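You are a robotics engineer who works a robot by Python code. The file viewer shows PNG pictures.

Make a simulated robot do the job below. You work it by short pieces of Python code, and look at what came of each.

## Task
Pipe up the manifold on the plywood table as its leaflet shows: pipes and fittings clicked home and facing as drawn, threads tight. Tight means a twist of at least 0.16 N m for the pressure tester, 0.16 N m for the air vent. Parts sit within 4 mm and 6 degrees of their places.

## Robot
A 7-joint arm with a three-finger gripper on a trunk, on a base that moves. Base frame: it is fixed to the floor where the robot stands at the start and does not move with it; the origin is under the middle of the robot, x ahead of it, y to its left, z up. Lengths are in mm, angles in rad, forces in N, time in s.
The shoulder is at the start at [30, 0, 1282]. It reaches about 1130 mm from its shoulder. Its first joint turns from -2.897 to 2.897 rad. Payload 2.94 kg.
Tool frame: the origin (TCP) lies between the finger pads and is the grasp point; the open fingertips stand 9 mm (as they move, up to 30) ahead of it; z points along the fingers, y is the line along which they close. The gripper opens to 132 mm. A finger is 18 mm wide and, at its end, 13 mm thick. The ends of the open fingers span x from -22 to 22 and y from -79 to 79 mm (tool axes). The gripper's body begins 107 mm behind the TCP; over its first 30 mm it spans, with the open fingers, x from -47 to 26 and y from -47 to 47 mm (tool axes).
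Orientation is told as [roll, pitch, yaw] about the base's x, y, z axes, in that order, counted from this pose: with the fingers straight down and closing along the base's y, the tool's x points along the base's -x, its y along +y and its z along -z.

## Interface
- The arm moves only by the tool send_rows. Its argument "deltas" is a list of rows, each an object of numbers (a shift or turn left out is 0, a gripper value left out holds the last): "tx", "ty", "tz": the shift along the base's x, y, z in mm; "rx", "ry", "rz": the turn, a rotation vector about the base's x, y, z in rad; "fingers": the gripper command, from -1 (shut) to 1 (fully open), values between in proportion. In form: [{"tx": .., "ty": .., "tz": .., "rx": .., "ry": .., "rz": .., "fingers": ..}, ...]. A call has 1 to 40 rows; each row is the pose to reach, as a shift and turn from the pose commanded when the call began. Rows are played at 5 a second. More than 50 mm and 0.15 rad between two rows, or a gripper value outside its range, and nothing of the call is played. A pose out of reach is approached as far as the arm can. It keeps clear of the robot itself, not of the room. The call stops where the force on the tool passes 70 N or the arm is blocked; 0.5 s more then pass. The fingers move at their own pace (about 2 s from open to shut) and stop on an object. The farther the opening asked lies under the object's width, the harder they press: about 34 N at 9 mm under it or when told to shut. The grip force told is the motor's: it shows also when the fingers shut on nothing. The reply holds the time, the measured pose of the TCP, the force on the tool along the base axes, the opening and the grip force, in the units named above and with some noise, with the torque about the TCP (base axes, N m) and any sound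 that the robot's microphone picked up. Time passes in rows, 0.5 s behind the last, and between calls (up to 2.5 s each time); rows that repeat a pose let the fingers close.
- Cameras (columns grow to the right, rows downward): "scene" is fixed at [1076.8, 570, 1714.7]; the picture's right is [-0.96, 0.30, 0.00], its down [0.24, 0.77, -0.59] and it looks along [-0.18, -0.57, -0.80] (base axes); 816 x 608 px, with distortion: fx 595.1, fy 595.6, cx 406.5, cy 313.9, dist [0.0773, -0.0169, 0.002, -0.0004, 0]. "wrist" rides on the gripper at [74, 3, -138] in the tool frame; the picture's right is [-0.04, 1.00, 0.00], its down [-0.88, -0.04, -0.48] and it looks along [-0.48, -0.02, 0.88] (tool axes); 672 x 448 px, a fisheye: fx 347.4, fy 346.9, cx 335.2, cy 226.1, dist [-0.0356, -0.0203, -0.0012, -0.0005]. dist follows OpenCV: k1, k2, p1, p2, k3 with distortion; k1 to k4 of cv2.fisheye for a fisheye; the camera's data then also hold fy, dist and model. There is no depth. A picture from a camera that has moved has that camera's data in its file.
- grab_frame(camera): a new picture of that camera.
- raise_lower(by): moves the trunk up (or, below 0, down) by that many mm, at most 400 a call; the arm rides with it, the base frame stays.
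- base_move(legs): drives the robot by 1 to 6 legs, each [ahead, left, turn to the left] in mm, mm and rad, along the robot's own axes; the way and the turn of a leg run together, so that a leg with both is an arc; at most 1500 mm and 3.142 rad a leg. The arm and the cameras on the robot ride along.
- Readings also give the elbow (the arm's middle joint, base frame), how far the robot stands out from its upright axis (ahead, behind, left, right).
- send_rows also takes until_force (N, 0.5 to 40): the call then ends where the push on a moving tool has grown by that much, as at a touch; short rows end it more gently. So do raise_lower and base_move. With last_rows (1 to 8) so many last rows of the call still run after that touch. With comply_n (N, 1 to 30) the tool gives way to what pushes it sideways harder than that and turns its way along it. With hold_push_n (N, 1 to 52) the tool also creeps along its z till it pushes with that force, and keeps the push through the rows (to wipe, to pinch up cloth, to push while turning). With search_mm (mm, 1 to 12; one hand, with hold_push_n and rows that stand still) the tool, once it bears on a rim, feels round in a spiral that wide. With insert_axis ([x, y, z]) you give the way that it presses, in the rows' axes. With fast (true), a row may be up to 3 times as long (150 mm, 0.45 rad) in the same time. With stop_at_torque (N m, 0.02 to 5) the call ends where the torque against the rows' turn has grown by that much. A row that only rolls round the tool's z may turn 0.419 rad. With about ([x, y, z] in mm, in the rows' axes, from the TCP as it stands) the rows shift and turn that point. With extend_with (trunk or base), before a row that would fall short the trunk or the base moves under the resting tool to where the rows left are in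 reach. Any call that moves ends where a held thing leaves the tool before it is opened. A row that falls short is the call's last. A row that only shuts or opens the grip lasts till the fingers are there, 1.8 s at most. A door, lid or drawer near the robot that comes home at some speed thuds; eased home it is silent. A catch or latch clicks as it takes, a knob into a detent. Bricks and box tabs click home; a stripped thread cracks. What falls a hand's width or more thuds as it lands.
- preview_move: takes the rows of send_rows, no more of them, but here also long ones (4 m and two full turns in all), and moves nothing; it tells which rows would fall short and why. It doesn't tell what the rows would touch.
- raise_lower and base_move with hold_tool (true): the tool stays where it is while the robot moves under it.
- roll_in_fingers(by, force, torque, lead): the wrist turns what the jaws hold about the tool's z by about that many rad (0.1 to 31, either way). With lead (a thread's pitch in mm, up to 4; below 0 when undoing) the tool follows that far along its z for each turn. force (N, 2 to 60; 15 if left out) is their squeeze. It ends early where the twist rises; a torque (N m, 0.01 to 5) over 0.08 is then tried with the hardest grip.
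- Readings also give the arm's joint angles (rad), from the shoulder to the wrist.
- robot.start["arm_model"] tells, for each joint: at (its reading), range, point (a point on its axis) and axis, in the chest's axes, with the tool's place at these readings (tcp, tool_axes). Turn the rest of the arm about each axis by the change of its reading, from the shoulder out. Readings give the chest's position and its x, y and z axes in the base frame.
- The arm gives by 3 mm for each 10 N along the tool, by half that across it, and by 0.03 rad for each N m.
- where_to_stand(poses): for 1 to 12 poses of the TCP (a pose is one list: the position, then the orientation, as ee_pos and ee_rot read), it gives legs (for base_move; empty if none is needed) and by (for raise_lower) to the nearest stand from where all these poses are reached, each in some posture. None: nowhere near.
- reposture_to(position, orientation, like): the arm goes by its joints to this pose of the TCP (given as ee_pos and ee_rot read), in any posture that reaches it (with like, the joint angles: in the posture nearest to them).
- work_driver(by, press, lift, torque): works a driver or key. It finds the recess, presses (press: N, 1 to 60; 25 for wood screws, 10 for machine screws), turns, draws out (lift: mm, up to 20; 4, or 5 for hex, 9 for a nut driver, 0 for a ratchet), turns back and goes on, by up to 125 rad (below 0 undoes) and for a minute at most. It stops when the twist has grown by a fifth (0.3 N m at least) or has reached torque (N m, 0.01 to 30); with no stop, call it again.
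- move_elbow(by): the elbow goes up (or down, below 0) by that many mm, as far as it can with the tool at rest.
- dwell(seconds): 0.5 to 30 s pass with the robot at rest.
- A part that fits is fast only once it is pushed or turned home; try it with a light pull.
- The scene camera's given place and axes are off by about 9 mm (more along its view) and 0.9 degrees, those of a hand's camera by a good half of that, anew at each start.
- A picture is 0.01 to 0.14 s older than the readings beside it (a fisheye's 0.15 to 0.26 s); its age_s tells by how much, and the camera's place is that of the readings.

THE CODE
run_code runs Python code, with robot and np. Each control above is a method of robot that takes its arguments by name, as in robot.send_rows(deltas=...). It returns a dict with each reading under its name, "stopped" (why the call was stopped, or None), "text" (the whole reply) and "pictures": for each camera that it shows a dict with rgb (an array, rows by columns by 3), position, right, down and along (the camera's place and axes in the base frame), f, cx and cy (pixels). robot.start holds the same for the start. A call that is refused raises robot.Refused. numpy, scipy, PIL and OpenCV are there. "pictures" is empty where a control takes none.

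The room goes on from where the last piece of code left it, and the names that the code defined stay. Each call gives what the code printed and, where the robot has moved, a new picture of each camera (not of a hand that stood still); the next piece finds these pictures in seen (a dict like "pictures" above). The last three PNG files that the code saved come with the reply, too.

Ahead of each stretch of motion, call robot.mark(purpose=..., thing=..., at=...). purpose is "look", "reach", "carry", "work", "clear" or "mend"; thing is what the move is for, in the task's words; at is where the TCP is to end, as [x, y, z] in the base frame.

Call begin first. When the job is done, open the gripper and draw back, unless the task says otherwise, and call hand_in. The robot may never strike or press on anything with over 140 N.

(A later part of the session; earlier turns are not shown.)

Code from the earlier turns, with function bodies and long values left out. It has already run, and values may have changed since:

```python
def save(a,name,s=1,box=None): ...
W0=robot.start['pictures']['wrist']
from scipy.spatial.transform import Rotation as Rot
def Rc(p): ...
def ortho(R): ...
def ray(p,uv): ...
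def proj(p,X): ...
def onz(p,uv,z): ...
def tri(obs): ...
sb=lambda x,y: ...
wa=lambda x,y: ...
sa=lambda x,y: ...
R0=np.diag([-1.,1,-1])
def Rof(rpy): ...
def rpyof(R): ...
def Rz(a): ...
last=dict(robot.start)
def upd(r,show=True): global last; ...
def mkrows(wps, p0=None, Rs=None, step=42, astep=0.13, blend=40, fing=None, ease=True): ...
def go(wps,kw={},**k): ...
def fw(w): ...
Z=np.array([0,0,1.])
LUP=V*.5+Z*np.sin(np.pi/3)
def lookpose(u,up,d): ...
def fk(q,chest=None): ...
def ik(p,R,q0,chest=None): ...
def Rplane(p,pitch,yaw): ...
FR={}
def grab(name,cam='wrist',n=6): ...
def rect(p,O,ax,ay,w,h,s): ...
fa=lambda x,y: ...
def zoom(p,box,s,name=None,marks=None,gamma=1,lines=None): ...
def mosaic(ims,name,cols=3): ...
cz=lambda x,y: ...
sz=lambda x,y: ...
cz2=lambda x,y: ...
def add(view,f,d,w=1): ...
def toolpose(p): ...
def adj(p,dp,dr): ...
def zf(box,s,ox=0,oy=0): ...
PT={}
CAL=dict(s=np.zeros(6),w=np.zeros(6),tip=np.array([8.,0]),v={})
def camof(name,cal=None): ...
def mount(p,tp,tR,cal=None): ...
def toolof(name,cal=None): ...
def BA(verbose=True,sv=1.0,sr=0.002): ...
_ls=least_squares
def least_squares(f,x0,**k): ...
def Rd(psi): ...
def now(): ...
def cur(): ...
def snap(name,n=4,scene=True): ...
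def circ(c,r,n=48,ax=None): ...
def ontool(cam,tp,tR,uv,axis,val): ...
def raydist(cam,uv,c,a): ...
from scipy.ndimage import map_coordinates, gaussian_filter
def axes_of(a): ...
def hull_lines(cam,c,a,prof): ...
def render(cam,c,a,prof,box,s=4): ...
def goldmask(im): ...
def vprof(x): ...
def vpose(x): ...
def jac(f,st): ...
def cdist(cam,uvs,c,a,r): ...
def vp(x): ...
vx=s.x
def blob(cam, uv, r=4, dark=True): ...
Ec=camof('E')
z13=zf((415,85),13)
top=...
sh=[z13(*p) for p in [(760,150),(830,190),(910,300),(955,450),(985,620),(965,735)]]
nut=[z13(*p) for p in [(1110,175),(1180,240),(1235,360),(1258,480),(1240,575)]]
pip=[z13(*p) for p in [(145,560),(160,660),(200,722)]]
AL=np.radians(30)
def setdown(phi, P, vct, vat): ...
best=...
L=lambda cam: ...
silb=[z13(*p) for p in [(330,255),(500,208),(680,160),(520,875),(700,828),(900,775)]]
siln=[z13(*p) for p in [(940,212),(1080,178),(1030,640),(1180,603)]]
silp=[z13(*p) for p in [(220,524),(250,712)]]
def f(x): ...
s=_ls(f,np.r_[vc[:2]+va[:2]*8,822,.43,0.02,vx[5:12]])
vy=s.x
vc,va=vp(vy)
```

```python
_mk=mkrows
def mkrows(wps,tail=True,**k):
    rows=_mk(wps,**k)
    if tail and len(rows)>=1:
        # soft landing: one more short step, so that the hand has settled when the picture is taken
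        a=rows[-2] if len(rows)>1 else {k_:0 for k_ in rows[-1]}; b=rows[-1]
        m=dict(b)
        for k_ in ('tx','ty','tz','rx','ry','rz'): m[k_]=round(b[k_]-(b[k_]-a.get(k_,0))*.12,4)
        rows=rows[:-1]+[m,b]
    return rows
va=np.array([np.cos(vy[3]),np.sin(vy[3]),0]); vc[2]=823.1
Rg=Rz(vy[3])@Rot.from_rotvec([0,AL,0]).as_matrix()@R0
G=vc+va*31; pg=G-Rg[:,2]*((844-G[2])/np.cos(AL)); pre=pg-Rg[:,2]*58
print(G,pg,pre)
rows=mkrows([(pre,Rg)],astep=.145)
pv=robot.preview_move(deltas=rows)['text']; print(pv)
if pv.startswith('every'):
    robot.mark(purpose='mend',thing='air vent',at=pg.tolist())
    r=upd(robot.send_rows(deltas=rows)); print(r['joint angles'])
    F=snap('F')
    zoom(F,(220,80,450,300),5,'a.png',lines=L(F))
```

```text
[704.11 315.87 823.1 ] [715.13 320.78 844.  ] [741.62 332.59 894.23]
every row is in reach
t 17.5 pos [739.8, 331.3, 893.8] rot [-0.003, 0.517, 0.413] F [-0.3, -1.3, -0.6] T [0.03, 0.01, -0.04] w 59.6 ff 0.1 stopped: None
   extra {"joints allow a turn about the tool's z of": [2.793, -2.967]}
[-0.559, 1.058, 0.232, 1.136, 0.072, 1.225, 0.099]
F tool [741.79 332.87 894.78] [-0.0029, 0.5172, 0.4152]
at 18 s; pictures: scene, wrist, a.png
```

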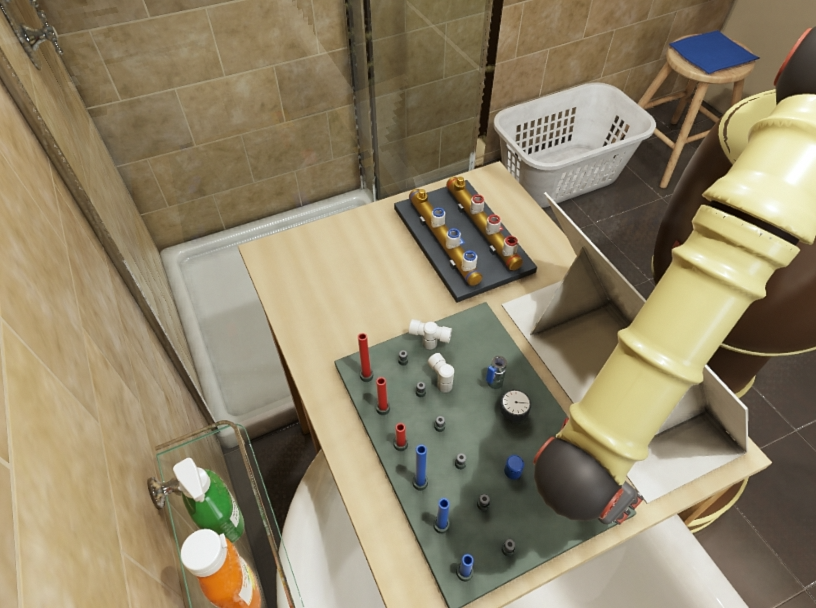

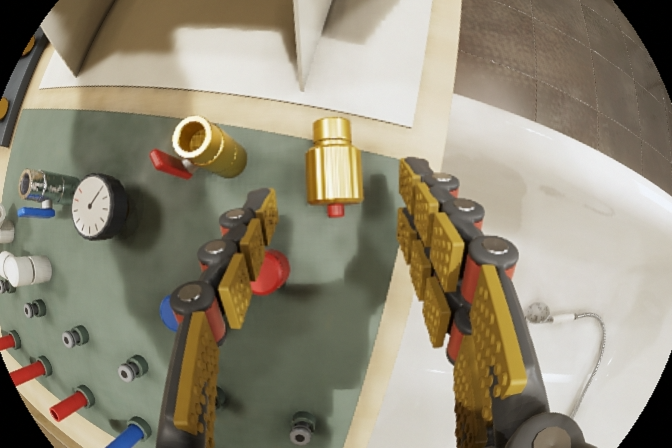

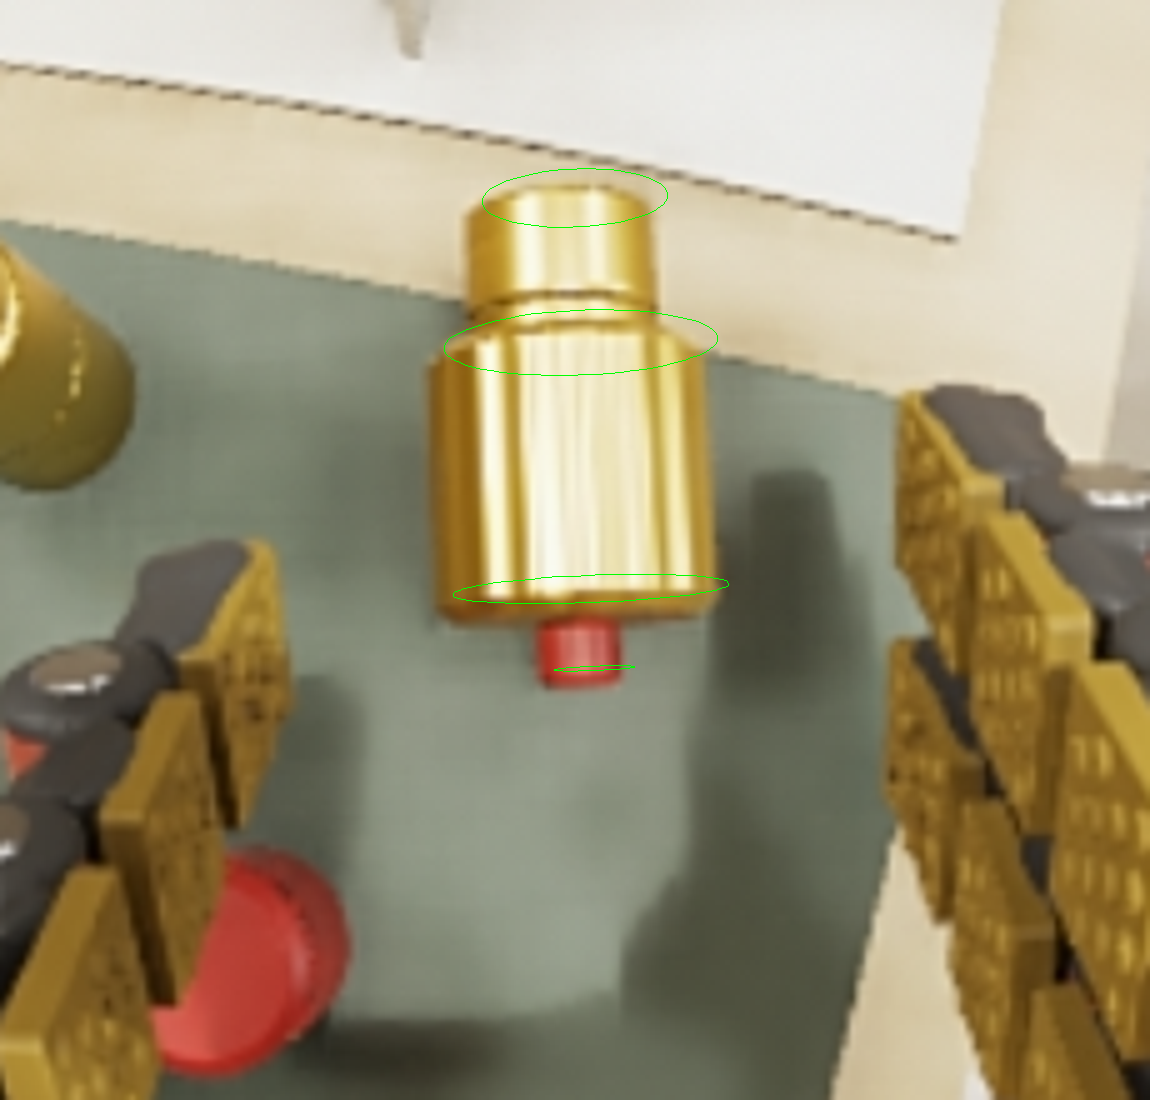

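```python
def edgefit(cam,c,r,rng=2.5,n=48,mask=None,it=3,a=Z,fitr=False,verbose=False):
    # fit the picture shift of a horizontal circle (centre c, radius r) to the strongest colour edge; returns pixel of the centre
    im=gaussian_filter(cam['rgb'].astype(float),(.5,.5,0)); c=np.array(c,float); c0=proj(cam,c); sh=np.zeros(2); dr=0
    P=proj(cam,circ(c,r,n,axes_of(a)))[:-1]; T=np.roll(P,-1,0)-np.roll(P,1,0); N=np.c_[T[:,1],-T[:,0]]; N/=np.linalg.norm(N,axis=1)[:,None]
    N*=np.sign(((P-c0)*N).sum(1))[:,None]
    ok=np.ones(n,bool) if mask is None else mask(P-c0)
    for k in range(it):
        ts=np.arange(-rng,rng+.01,.2); Q=P[:,None]+sh+N[:,None]*(ts[None,:,None]+dr)
        val=np.stack([map_coordinates(im[...,ch],[Q[...,1],Q[...,0]],order=1,mode='nearest') for ch in range(3)],-1)
        g=np.linalg.norm(np.gradient(val,axis=1),axis=2); g2=np.clip(g-.6*g.max(1,keepdims=True),0,None)
        t=(g2*ts).sum(1)/(g2.sum(1)+1e-9); w=np.sqrt(g.max(1))*ok
        A_=np.c_[N,np.ones(n)]; x=np.zeros(3)
        for j in range(5):
            ww=w/np.sqrt(1+((t-A_@x)/.4)**2) if j else w
            x=np.linalg.lstsq(A_*ww[:,None],t*ww,rcond=None)[0]
        sh+=x[:2]; dr+=x[2]; rng=max(1.6,rng*.7)
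    if verbose: print('shift',sh,'dr',dr,'rms',np.std((t-A_@x)[ok]))
    return c0+sh
zoom(F,(0,80,340,448),4,'a.png',marks=[proj(F,PT[k]) for k in PT])
```

```text
at 18 s; pictures: a.png
```

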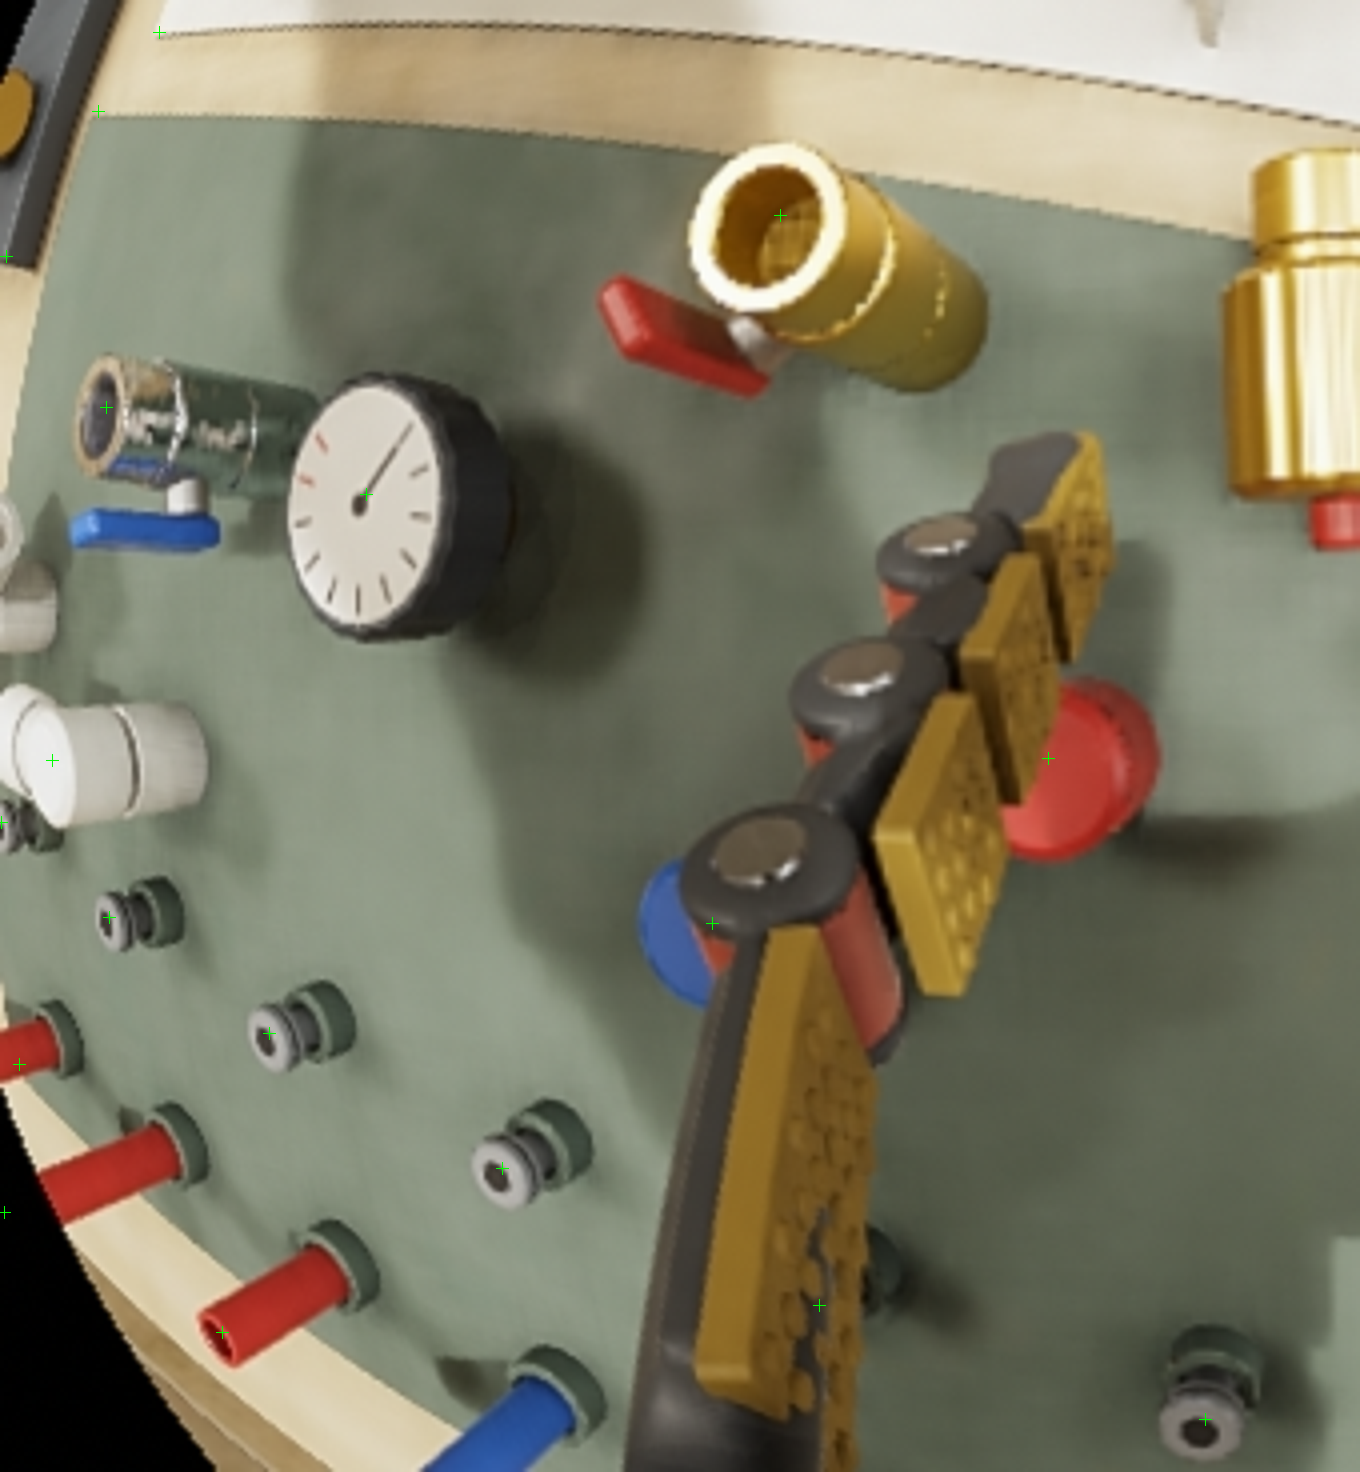

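```python
add('F',zf((0,80),4),dict(vred=(768,226),gauge=(359,503),vblue=(100,417),i2=(107,922),i3=(265,1041),i4=(497,1176),i6=(1202,1431),redS=(219,1340),matNR=(96,115),stR=(156,37)))
add('F',zf((220,80),5),dict(stL=(958,240)))
BA(False); print({v:(CAL['v'][v][:3].round(1),(CAL['v'][v][3:]*57.3).round(2)) for v in 'CEF'},PT['matNL'],PT['matNR'],PT['stL'],PT['tblFR'])
Fc=camof('F'); Ec=camof('E'); z5=zf((220,80),5)
sb2=[z5(*p) for p in [(428,380),(436,590),(710,370),(718,590)]]; sn2=[z5(*p) for p in [(464,230),(467,290),(654,225),(658,285)]]
def f2(x):
    c,a=vp(x); rn,hs_,rs,ht,rt,hp,rp=x[5:12]
    return np.r_[f(x)[:-2],[3*(abs(raydist(Fc,uv,c,a))-rs) for uv in sb2],[3*(abs(raydist(Fc,uv,c,a))-rn) for uv in sn2],proj(Fc,c+a*hp)-z5(580,686),cdist(Fc,[z5(560,184)],c,a,rn),x[4]/.02]
s=_ls(f2,vy); vy=s.x; print(vy,s.cost); vc,va=vp(vy)
print('fine offset of tool now',toolof('F')[0]-now()[0])
```

```text
cost 53.950559554597675 scene [-15.5    4.65   8.62] [ 0.68 -0.55 -0.47] wrist [-2.67 -0.14 10.74] [-0.33 -0.2  -0.05] sd [0.5  0.41 1.35] [0.12 0.11 0.11] tip [7.71 0.22]
{'C': (array([1.8, 0.3, 0.7]), array([ 0.05, -0.04,  0.03])), 'E': (array([-0.8, -0.5,  0.2]), array([ 0.  , -0.09,  0.02])), 'F': (array([-0.9,  0.1, -0.8]), array([-0.02,  0.04, -0.01]))} [677.73 363.62 805.74] [746.13 -73.65 805.68] [651.78 353.26 798.42] [1183.49 -370.81  796.32]
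[678.06 302.58 825.52   0.43   0.01  11.98  19.79  17.34  51.16  17.38
  60.96   4.96] 6.512073341870015
fine offset of tool now [-0.91  0.13 -0.79]
at 18 s; pictures: none, as the robot has not moved
```

```python
OFF=CAL['v']['F'][:3].copy()
va=np.array([np.cos(vy[3]),np.sin(vy[3]),0]); vc[2]=825.7
Rg=Rz(vy[3])@Rot.from_rotvec([0,AL,0]).as_matrix()@R0
G=vc+va*31; pg=G-Rg[:,2]*((846.3-G[2])/np.cos(AL))
def hold(n=1,**k): return [dict(k) for i in range(n)]
robot.mark(purpose='mend',thing='air vent',at=pg.tolist())
r=go([(pg-OFF,Rg)],kw=dict(until_force=6),step=25,tail=False,fing=(fw(50),0))
print(now()[0]+OFF,pg)
if r['stopped'] is None:
    r=upd(robot.send_rows(deltas=[dict(fingers=fw(24))]))
Gs=snap('G')
zoom(Gs,(220,100,470,340),5,'a.png',lines=L(Gs))
```

```text
t 20.5 pos [716.5, 319.3, 849.0] rot [-0.003, 0.524, 0.423] F [0.8, -0.1, 0.5] T [0.03, -0.03, 0.01] w 49.6 ff 0.1 stopped: stopped in row 4: the force on the tool changed by as much as was asked; the commanded pose now lies on the row's line, as far along as the tool got
   extra {"joints allow a turn about the tool's z of": [2.793, -2.967], 'stopped in row 4': "the force on the tool changed by as much as was asked; the commanded pose now lies on the row's line, as far along as the tool got"}
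[718.58 321.44 848.51] [717.11 320.32 846.3 ]
G tool [719.49 321.31 849.3 ] [-0.0024, 0.5222, 0.4223]
at 21 s; pictures: scene, wrist, a.png
```

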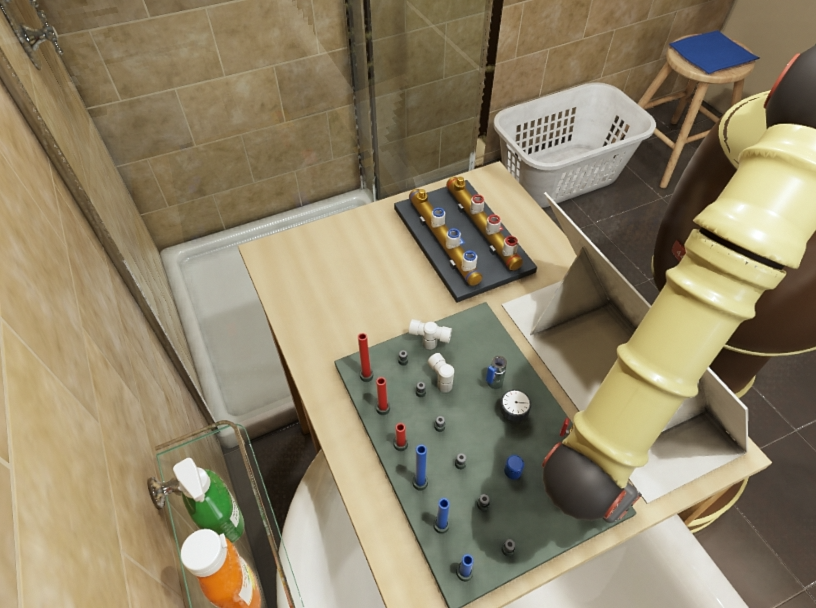

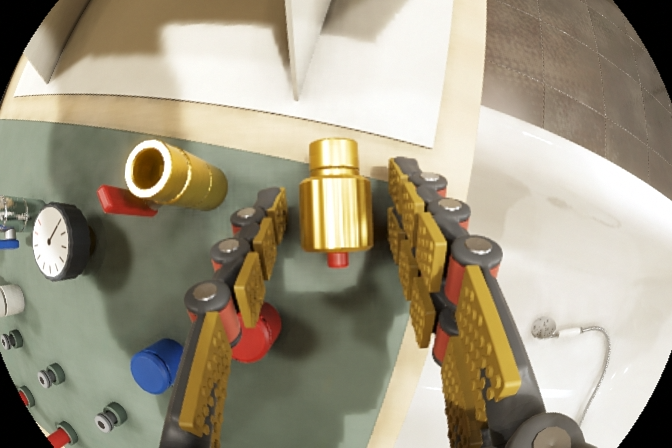

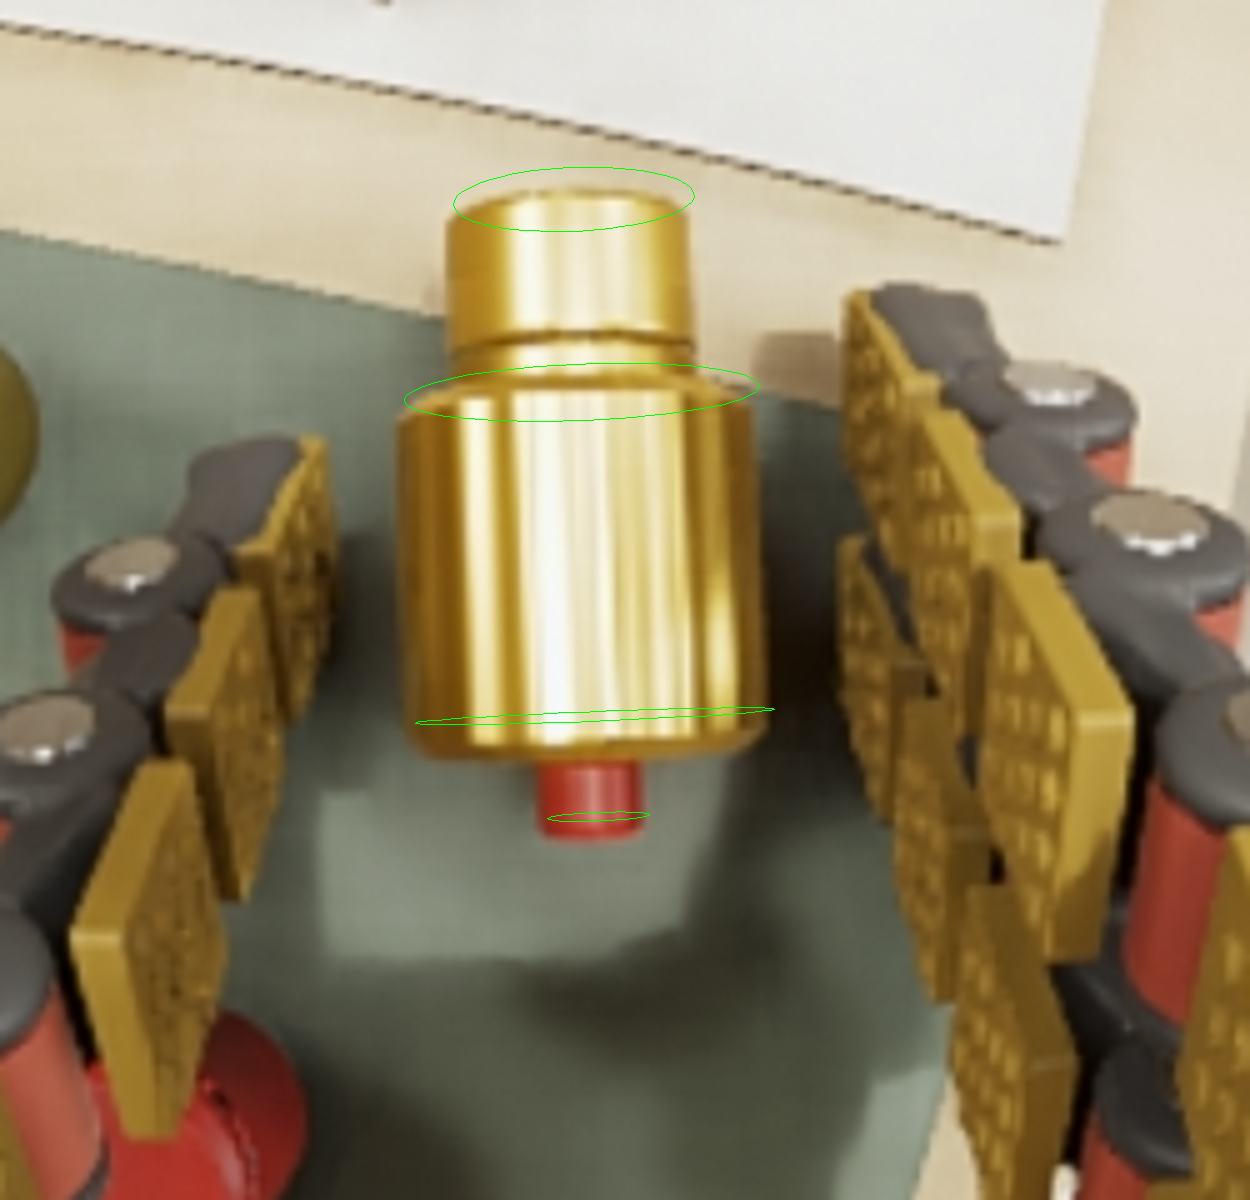

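```python
r=upd(robot.send_rows(deltas=[dict(tz=0.5,fingers=fw(24)),dict(tz=0.5),dict(tz=0.5),dict(tz=0.5)]))
Gs=snap('G')
zoom(Gs,(220,100,470,340),5,'a.png',lines=L(Gs))
```

```text
t 22.3 pos [717.7, 320.4, 848.6] rot [-0.005, 0.524, 0.423] F [0.5, 0.1, 0.6] T [0.0, 0.02, -0.01] w 33.2 ff 29.0 stopped: None
   extra {'mean force': [-0.15, -0.41, 0.0], "joints allow a turn about the tool's z of": [2.793, -2.967]}
G tool [719.7  320.67 849.41] [-0.0037, 0.5233, 0.4217]
at 22 s; pictures: scene, wrist, a.png
```

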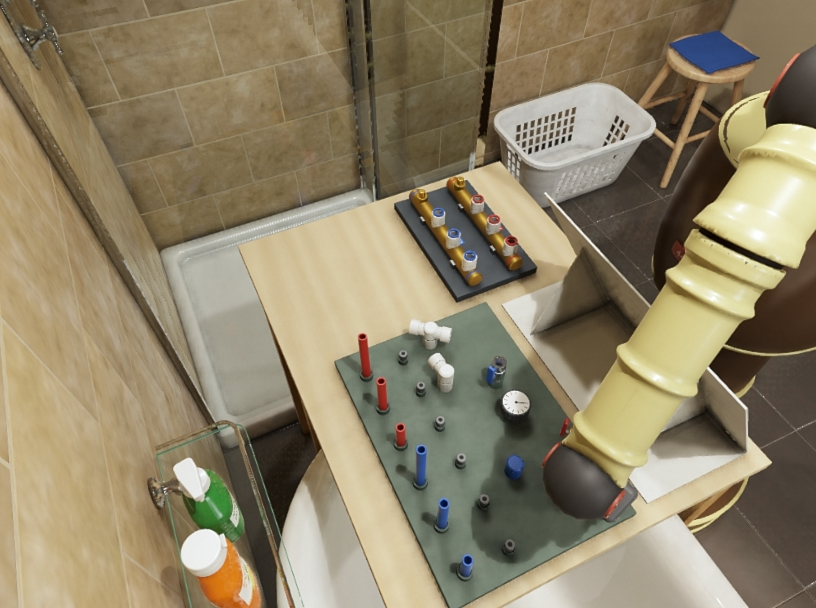

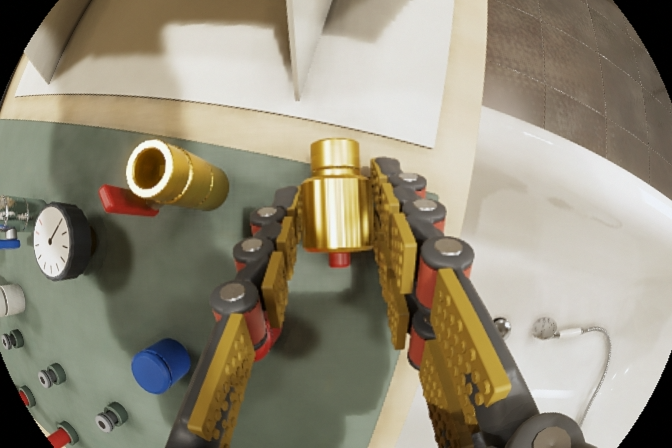

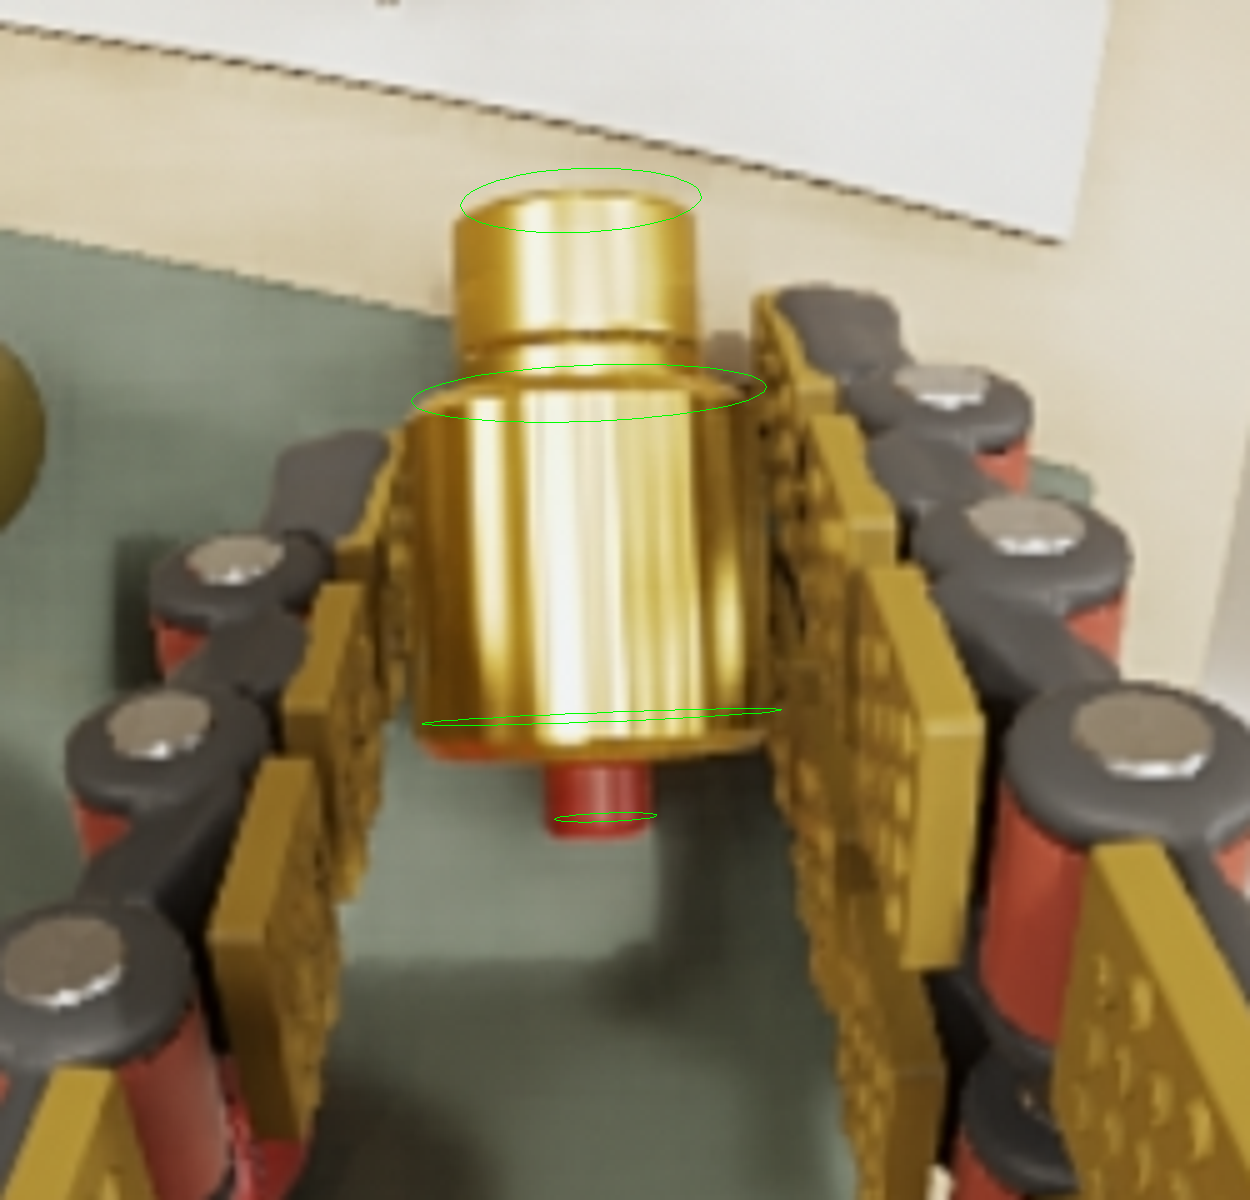

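```python
tp,tR=now()
vct=tR.T@(vc+va*2.0-(tp+OFF)); vat=tR.T@va; vct[1]=0; print(vct,vat)
Pset=np.array([935,-265,799.])
ps,Rsd=setdown(-0.95,Pset,vct,vat)
def jpath(qa,qb,n,lift=None):
    out=[]
    for t in np.linspace(0,1,n+1)[1:]:
        a,b,_=fk(qa+(qb-qa)*t); out.append((a,b))
    return out
q0=np.array(last['joint angles']); a0,b0,_=fk(q0); dF=tp-a0; dR=b0.T@tR
p1=tp+np.array([25,5,95]); q1,e=ik(p1-dF,tR@dR.T,q0); print(q1,e)
p2=ps+[0,0,150]; q2,e=ik(p2-dF,Rsd@dR.T,[.2,.8,.4,1.3,1.1,-.9,0]); print(q2,e)
mid=[(a+dF,b@dR) for a,b in jpath(q1,q2,14)]
wps=[(p1,tR)]+mid+[(ps+[0,0,40],Rsd)]
for p,R in wps: print(p.round(),'cam',(p+R@[71,3,-127]).round(),'wrist',(p+R@[0,0,-268]).round())
rows=mkrows(wps,blend=35,astep=.14); print(len(rows),robot.preview_move(deltas=rows)['text'])
```

```text
[25.46  0.   41.15] [-0.87  0.   -0.5 ]
[-0.55  0.97  0.23  1.18  0.06  1.28  0.09] 0.00012029580770678012
[ 0.11  0.69  0.49  1.62  1.03 -0.84 -0.33] 0.00046573861001721767
[745. 326. 944.] cam [ 745.  330. 1090.] wrist [ 866.  381. 1177.]
[769. 325. 926.] cam [ 757.  314. 1071.] wrist [ 874.  346. 1171.]
[797. 320. 912.] cam [ 770.  299. 1053.] wrist [ 879.  312. 1166.]
[829. 310. 901.] cam [ 785.  282. 1037.] wrist [ 882.  277. 1162.]
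[862. 293. 895.] cam [ 802.  263. 1024.] wrist [ 883.  242. 1157.]
[897. 268. 892.] cam [ 819.  241. 1012.] wrist [ 882.  208. 1153.]
[930. 234. 893.] cam [ 836.  215. 1003.] wrist [ 879.  175. 1149.]
[959. 191. 896.] cam [852. 185. 995.] wrist [ 874.  142. 1145.]
[983. 139. 902.] cam [866. 150. 989.] wrist [ 866.  110. 1142.]
[999.  81. 911.] cam [877. 110. 985.] wrist [ 857.   79. 1138.]
[1005.   17.  922.] cam [882.  67. 983.] wrist [ 846.   49. 1135.]
[1001.  -50.  935.] cam [882.  20. 982.] wrist [ 833.   20. 1132.]
[ 986. -118.  952.] cam [875. -29. 984.] wrist [ 819.   -7. 1130.]
[ 959. -185.  970.] cam [861. -78. 988.] wrist [ 803.  -33. 1128.]
[ 922. -246.  992.] cam [ 839. -126.  994.] wrist [ 786.  -58. 1126.]
[ 922. -246.  882.] cam [ 839. -126.  884.] wrist [ 786.  -58. 1016.]
28 every row is in reach
at 22 s; pictures: scene, wrist
```

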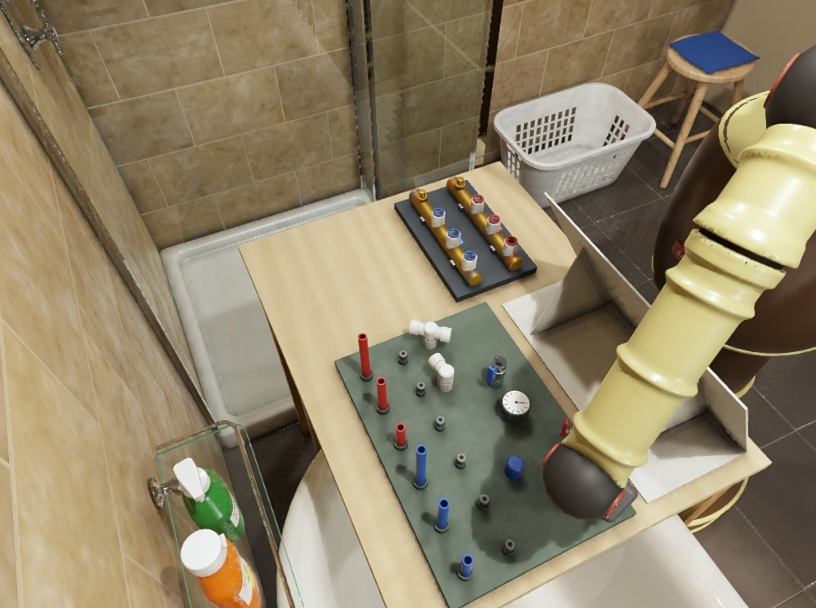

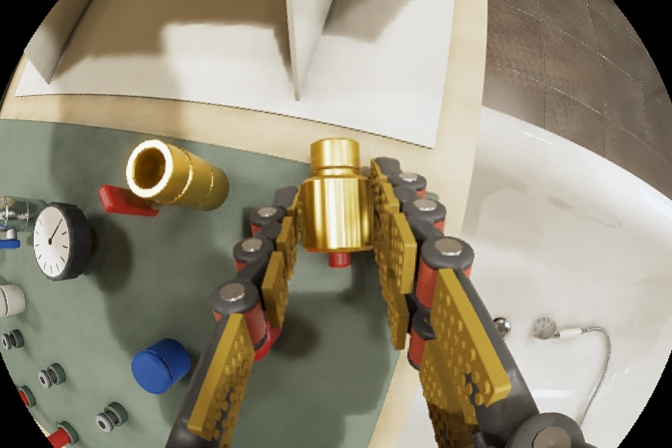

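```python
def segdist(a,b,c,d,n=30):
    t=np.linspace(0,1,n)[:,None]; P=a+(b-a)*t; Q=c+(d-c)*t
    return np.linalg.norm(P[:,None]-Q[None],axis=2).min()
def leafclear(q):
    _,_,pts=fk(q); tR_,tL_=PT['topR'],PT['topL']; bR=tR_-LUP*300
    return min(segdist(pts[4],pts[5],tR_,tL_),segdist(pts[4],pts[5],tR_,bR))
def wpath(P,qa,qb,dF,dR):
    # TCP through the points P, wrist joints going evenly from qa to qb
    out=[]; q=qa.copy()
    for i,p in enumerate(P):
        t=(i+1)/len(P); ref=qa+(qb-qa)*t
        g=lambda x:np.r_[fk(np.r_[x,ref[4:]])[0]+dF-p,2*(x-ref[:4])]
        x=_ls(g,ref[:4]).x; q=np.r_[x,ref[4:]]; a,b,_=fk(q); out.append((a+dF,b@dR,q))
    return out
Pset=np.array([940,-265,799.])
ps,Rsd=setdown(-1.2,Pset,vct,vat)
qs,e=ik(ps-dF,Rsd@dR.T,[.2,.8,.4,1.3,1.1,-.9,0]); print(qs,e,'forearm axis to leaflet',leafclear(qs))
p1=tp+np.array([30,0,100]); q1,e=ik(p1-dF,tR@dR.T,q0)
p2=ps+[0,0,130]; q2,e=ik(p2-dF,Rsd@dR.T,qs)
ts=np.linspace(0,1,15)[1:]
P=[p1+(p2-p1)*t+np.array([45,0,75])*np.sin(np.pi*t) for t in ts]
mid=wpath(P,q1,q2,dF,dR)
wps=[(p1,tR)]+[(a,b) for a,b,q in mid[:-1]]+[(p2,Rsd),(ps+[0,0,25],Rsd)]
for p,R,q in mid: print(p.round(),'cam',(p+R@[71,3,-127]).round(),'wrist',(p+R@[0,0,-268]).round(),round(leafclear(q)))
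rows=mkrows(wps,blend=35,astep=.14); pv=robot.preview_move(deltas=rows)['text']; print(len(rows),pv,ps,ps+Rsd@[71,3,-127])
```

```text
[ 0.05  1.1   0.42  1.28  1.36 -0.94 -0.38] 0.0011279226209620168 forearm axis to leaflet 131.8032480140379
[773. 280. 968.] cam [ 761.  268. 1112.] wrist [ 881.  289. 1213.] 287
[795. 240. 985.] cam [ 766.  217. 1126.] wrist [ 877.  209. 1239.] 292
[ 817.  200. 1001.] cam [ 768.  174. 1136.] wrist [ 862.  142. 1259.] 286
[ 837.  159. 1014.] cam [ 769.  138. 1141.] wrist [ 840.   89. 1273.] 276
[ 855.  119. 1025.] cam [ 770.  109. 1142.] wrist [ 818.   50. 1281.] 265
[ 872.   79. 1032.] cam [ 773.   84. 1139.] wrist [ 797.   23. 1284.] 254
[ 886.   38. 1036.] cam [ 779.   61. 1132.] wrist [ 781.    6. 1280.] 242
[ 898.   -2. 1035.] cam [ 787.   40. 1121.] wrist [ 771.   -4. 1271.] 229
[ 907.  -42. 1031.] cam [ 798.   20. 1105.] wrist [ 767.   -9. 1257.] 214
[ 915.  -82. 1024.] cam [ 810.   -2. 1085.] wrist [ 770.  -11. 1238.] 198
[ 921. -123. 1014.] cam [ 825.  -24. 1062.] wrist [ 779.  -12. 1213.] 181
[ 925. -163. 1001.] cam [ 841.  -49. 1035.] wrist [ 795.  -14. 1182.] 168
[ 929. -203.  987.] cam [ 860.  -76. 1005.] wrist [ 817.  -19. 1146.] 163
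[ 932. -244.  972.] cam [ 882. -107.  974.] wrist [ 847.  -27. 1106.] 172
27 every row is in reach [ 931.59 -243.68  841.62] [ 881.66 -107.    843.6 ]
at 22 s; pictures: scene, wrist
```

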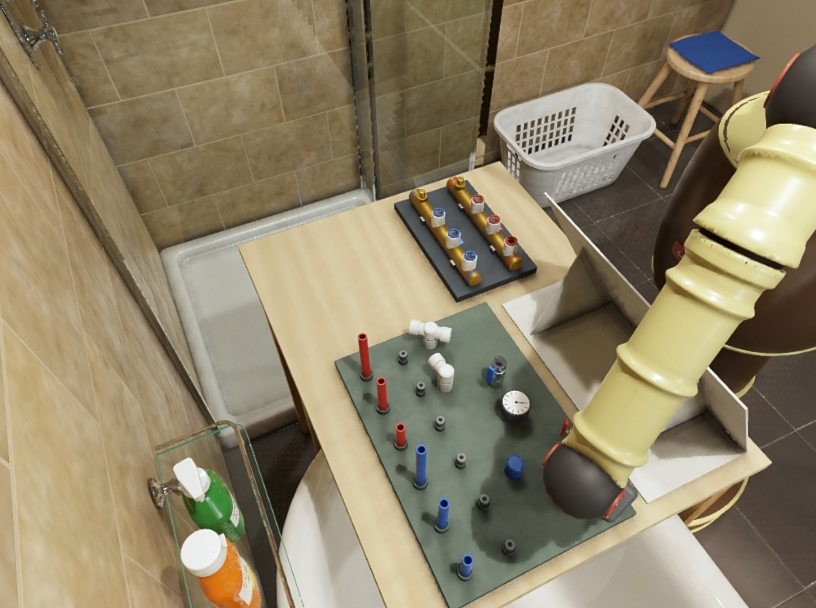

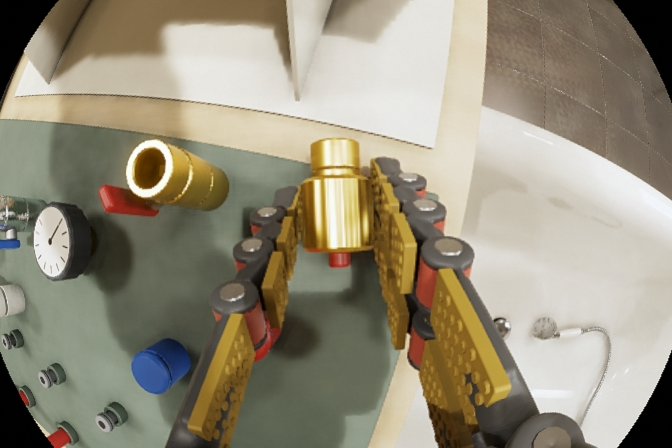

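```python
robot.mark(purpose='mend',thing='air vent',at=ps.tolist())
r=upd(robot.send_rows(deltas=rows)); print(r['joint angles'])
H=snap('H'); tp,tR=toolof('H')
vc=tp+tR@vct; va=tR@vat; print(vc,va)
mosaic([zoom(H,(220,100,470,340),3.5,lines=L(H)),zoom(camof('sH'),(290,200,420,330),6.5,lines=L(camof('sH')))],'a.png',2)
```

```text
t 29.4 pos [930.0, -243.4, 866.9] rot [-0.006, -1.043, -1.192] F [-1.0, 0.3, -0.7] T [0.02, 0.0, 0.02] w 33.2 ff 29.1 stopped: None
   extra {"joints allow a turn about the tool's z of": [3.316, -2.618]}
[0.045, 1.23, 0.026, 1.58, 1.339, -0.946, -0.342]
H tool [ 929.37 -244.35  867.43] [-0.0051, -1.0451, -1.1945]
[ 937.56 -265.65  824.75] [ 0.01 -0.    1.  ]
at 29 s; pictures: scene, wrist, a.png
```

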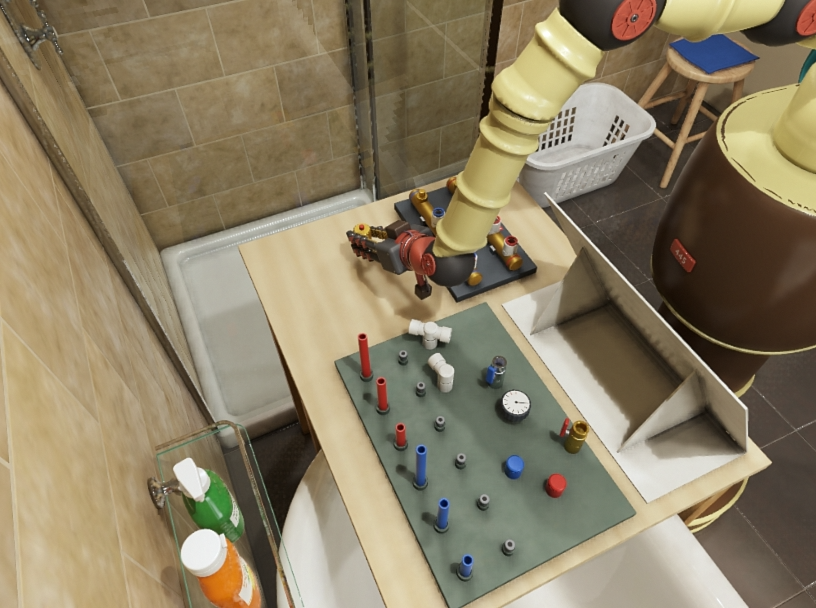

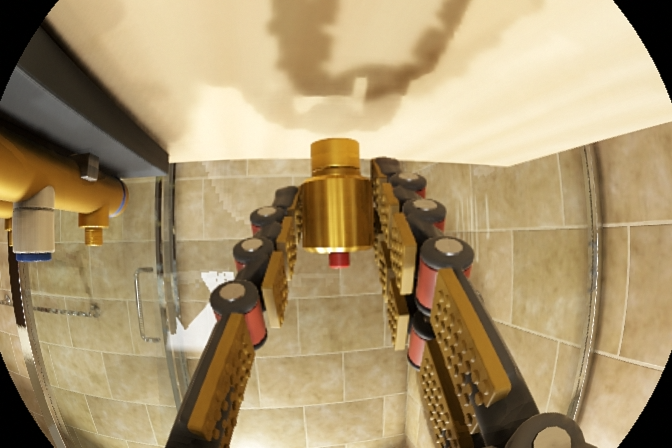

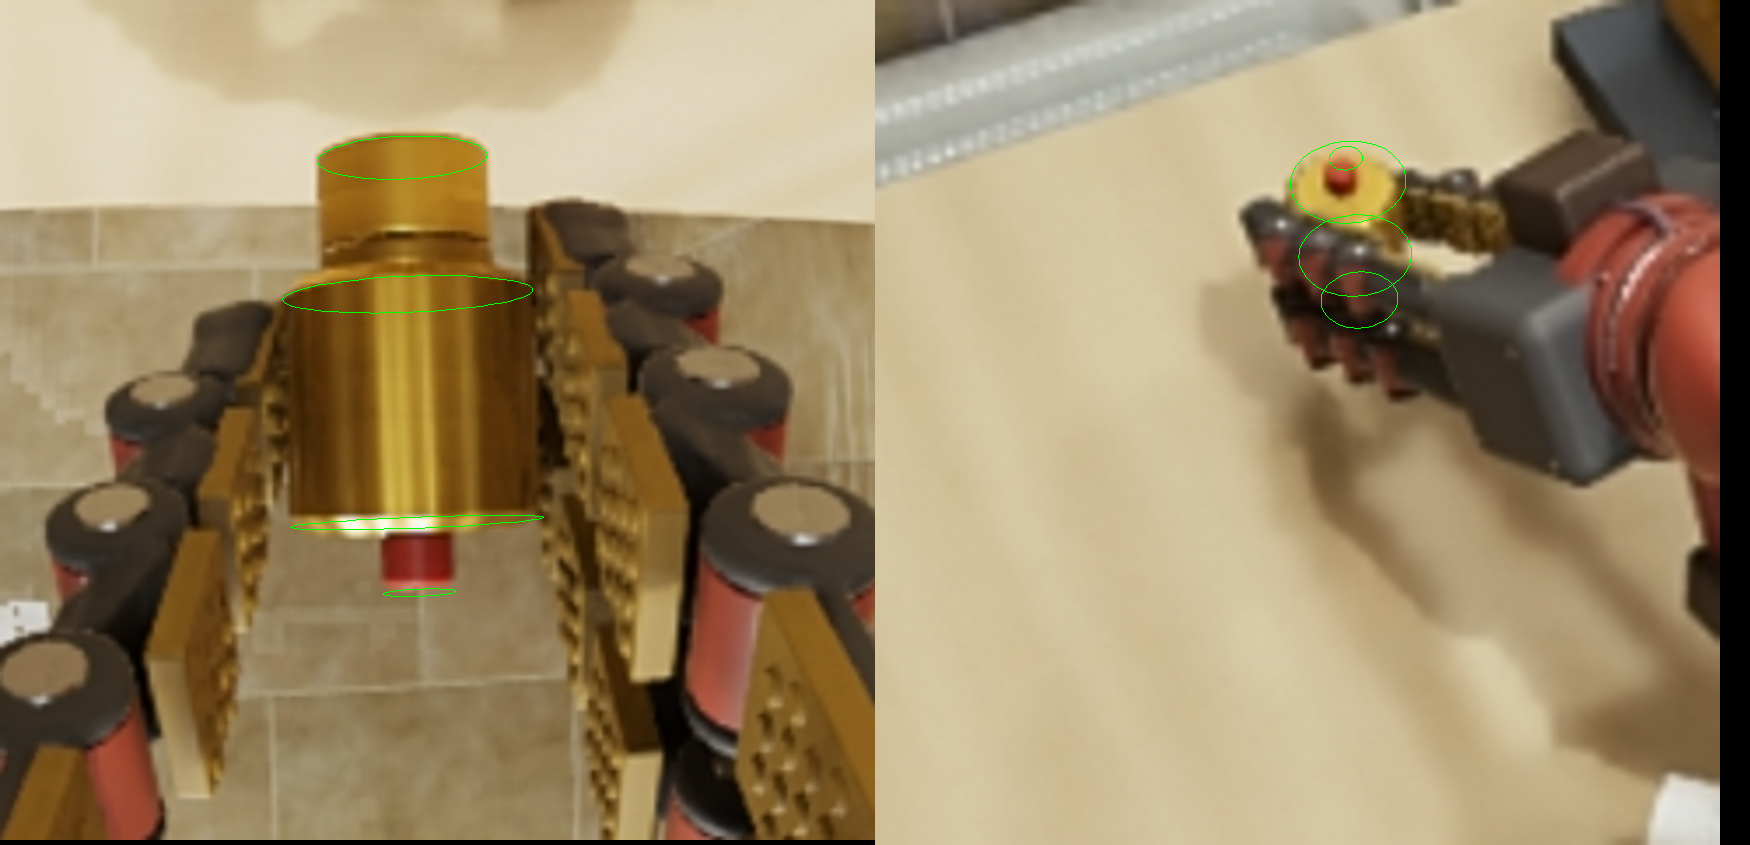

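```python
rows=[dict(tz=-z) for z in (5,10,15,18,20,22,24,26,28,30,32,34)]
r=upd(robot.send_rows(deltas=rows,until_force=3))
tp,tR=now(); print(tp+tR@vct)
I=snap('I')
```

```text
t 31.7 pos [930.4, -244.1, 843.3] rot [-0.006, -1.043, -1.192] F [-0.2, -0.8, 0.0] T [0.0, 0.02, -0.03] w 33.2 ff 29.4 stopped: stopped in row 9: the force on the tool changed by as much as was asked; the commanded pose now lies on the row's line, as far along as the tool got
   extra {"joints allow a turn about the tool's z of": [3.316, -2.618], 'stopped in row 9': "the force on the tool changed by as much as was asked; the commanded pose now lies on the row's line, as far along as the tool got"}
[ 937.09 -263.95  799.83]
I tool [ 928.96 -242.71  842.55] [-0.0072, -1.0433, -1.192]
at 32 s; pictures: scene, wrist
```

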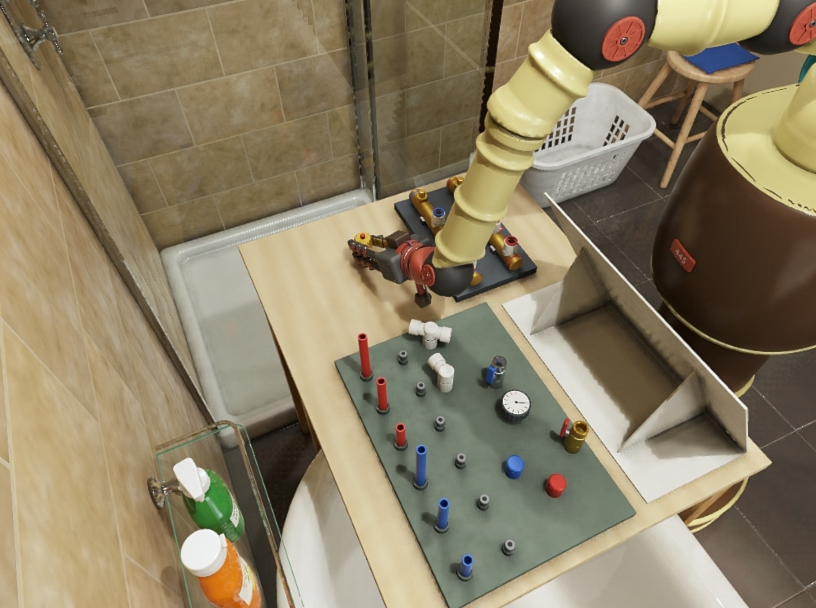

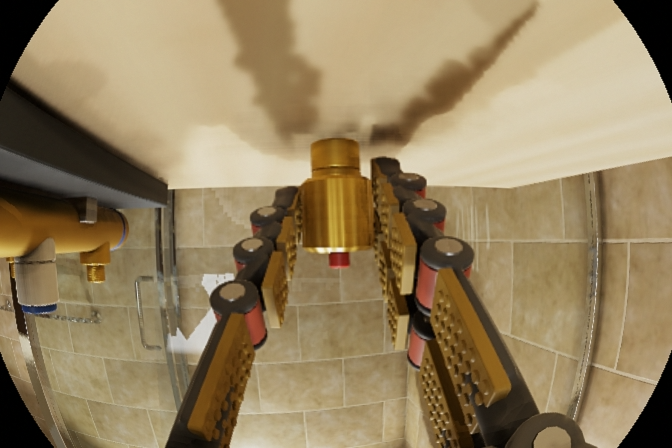

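```python
Ic=camof('I'); Hc=camof('H'); Sc=camof('S'); Wc=camof('W0')
for nm,uv in dict(h1=(138,280),h2=(143,345),m1=(160,278),m2=(166,345),edge=(168,220),edge2=(185,400)).items():
    d=ray(Ic,uv); print(nm,[ (Ic['position']+d*(y-Ic['position'][1])/d[1]).round() for y in (-500,-600)])
for uv in ((372,198),(366,100),(360,5),(483,160),(497,10),(160,255)):
    d=ray(Sc,uv); print(uv,[ (Sc['position']+d*(y-Sc['position'][1])/d[1]).round() for y in (-500,-600)])
zoom(W0,(60,100,340,448),3.5,'a.png'); zoom(FR['S'],(300,0,560,240),4,'b.png'); zoom(FR['I'],(0,150,260,448),3.5,'c.png')
```

```text
h1 [array([ 785., -500.,  889.]), array([ 761., -600.,  900.])]
h2 [array([ 782., -500.,  965.]), array([ 757., -600.,  996.])]
m1 [array([ 812., -500.,  887.]), array([ 795., -600.,  897.])]
m2 [array([ 811., -500.,  965.]), array([ 793., -600.,  996.])]
edge [array([ 825., -500.,  822.]), array([ 811., -600.,  816.])]
edge2 [array([ 822., -500., 1038.]), array([ 808., -600., 1088.])]
(372, 198) [array([ 865., -500.,  731.]), array([ 844., -600.,  640.])]
(366, 100) [array([ 864., -500.,  993.]), array([ 842., -600.,  926.])]
(360, 5) [array([ 863., -500., 1179.]), array([ 842., -600., 1130.])]
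(483, 160) [array([ 586., -500.,  779.]), array([ 539., -600.,  692.])]
(497, 10) [array([ 597., -500., 1132.]), array([ 551., -600., 1078.])]
(160, 255) [array([1368., -500.,  686.]), array([1394., -600.,  590.])]
at 32 s; pictures: a.png, b.png, c.png
```

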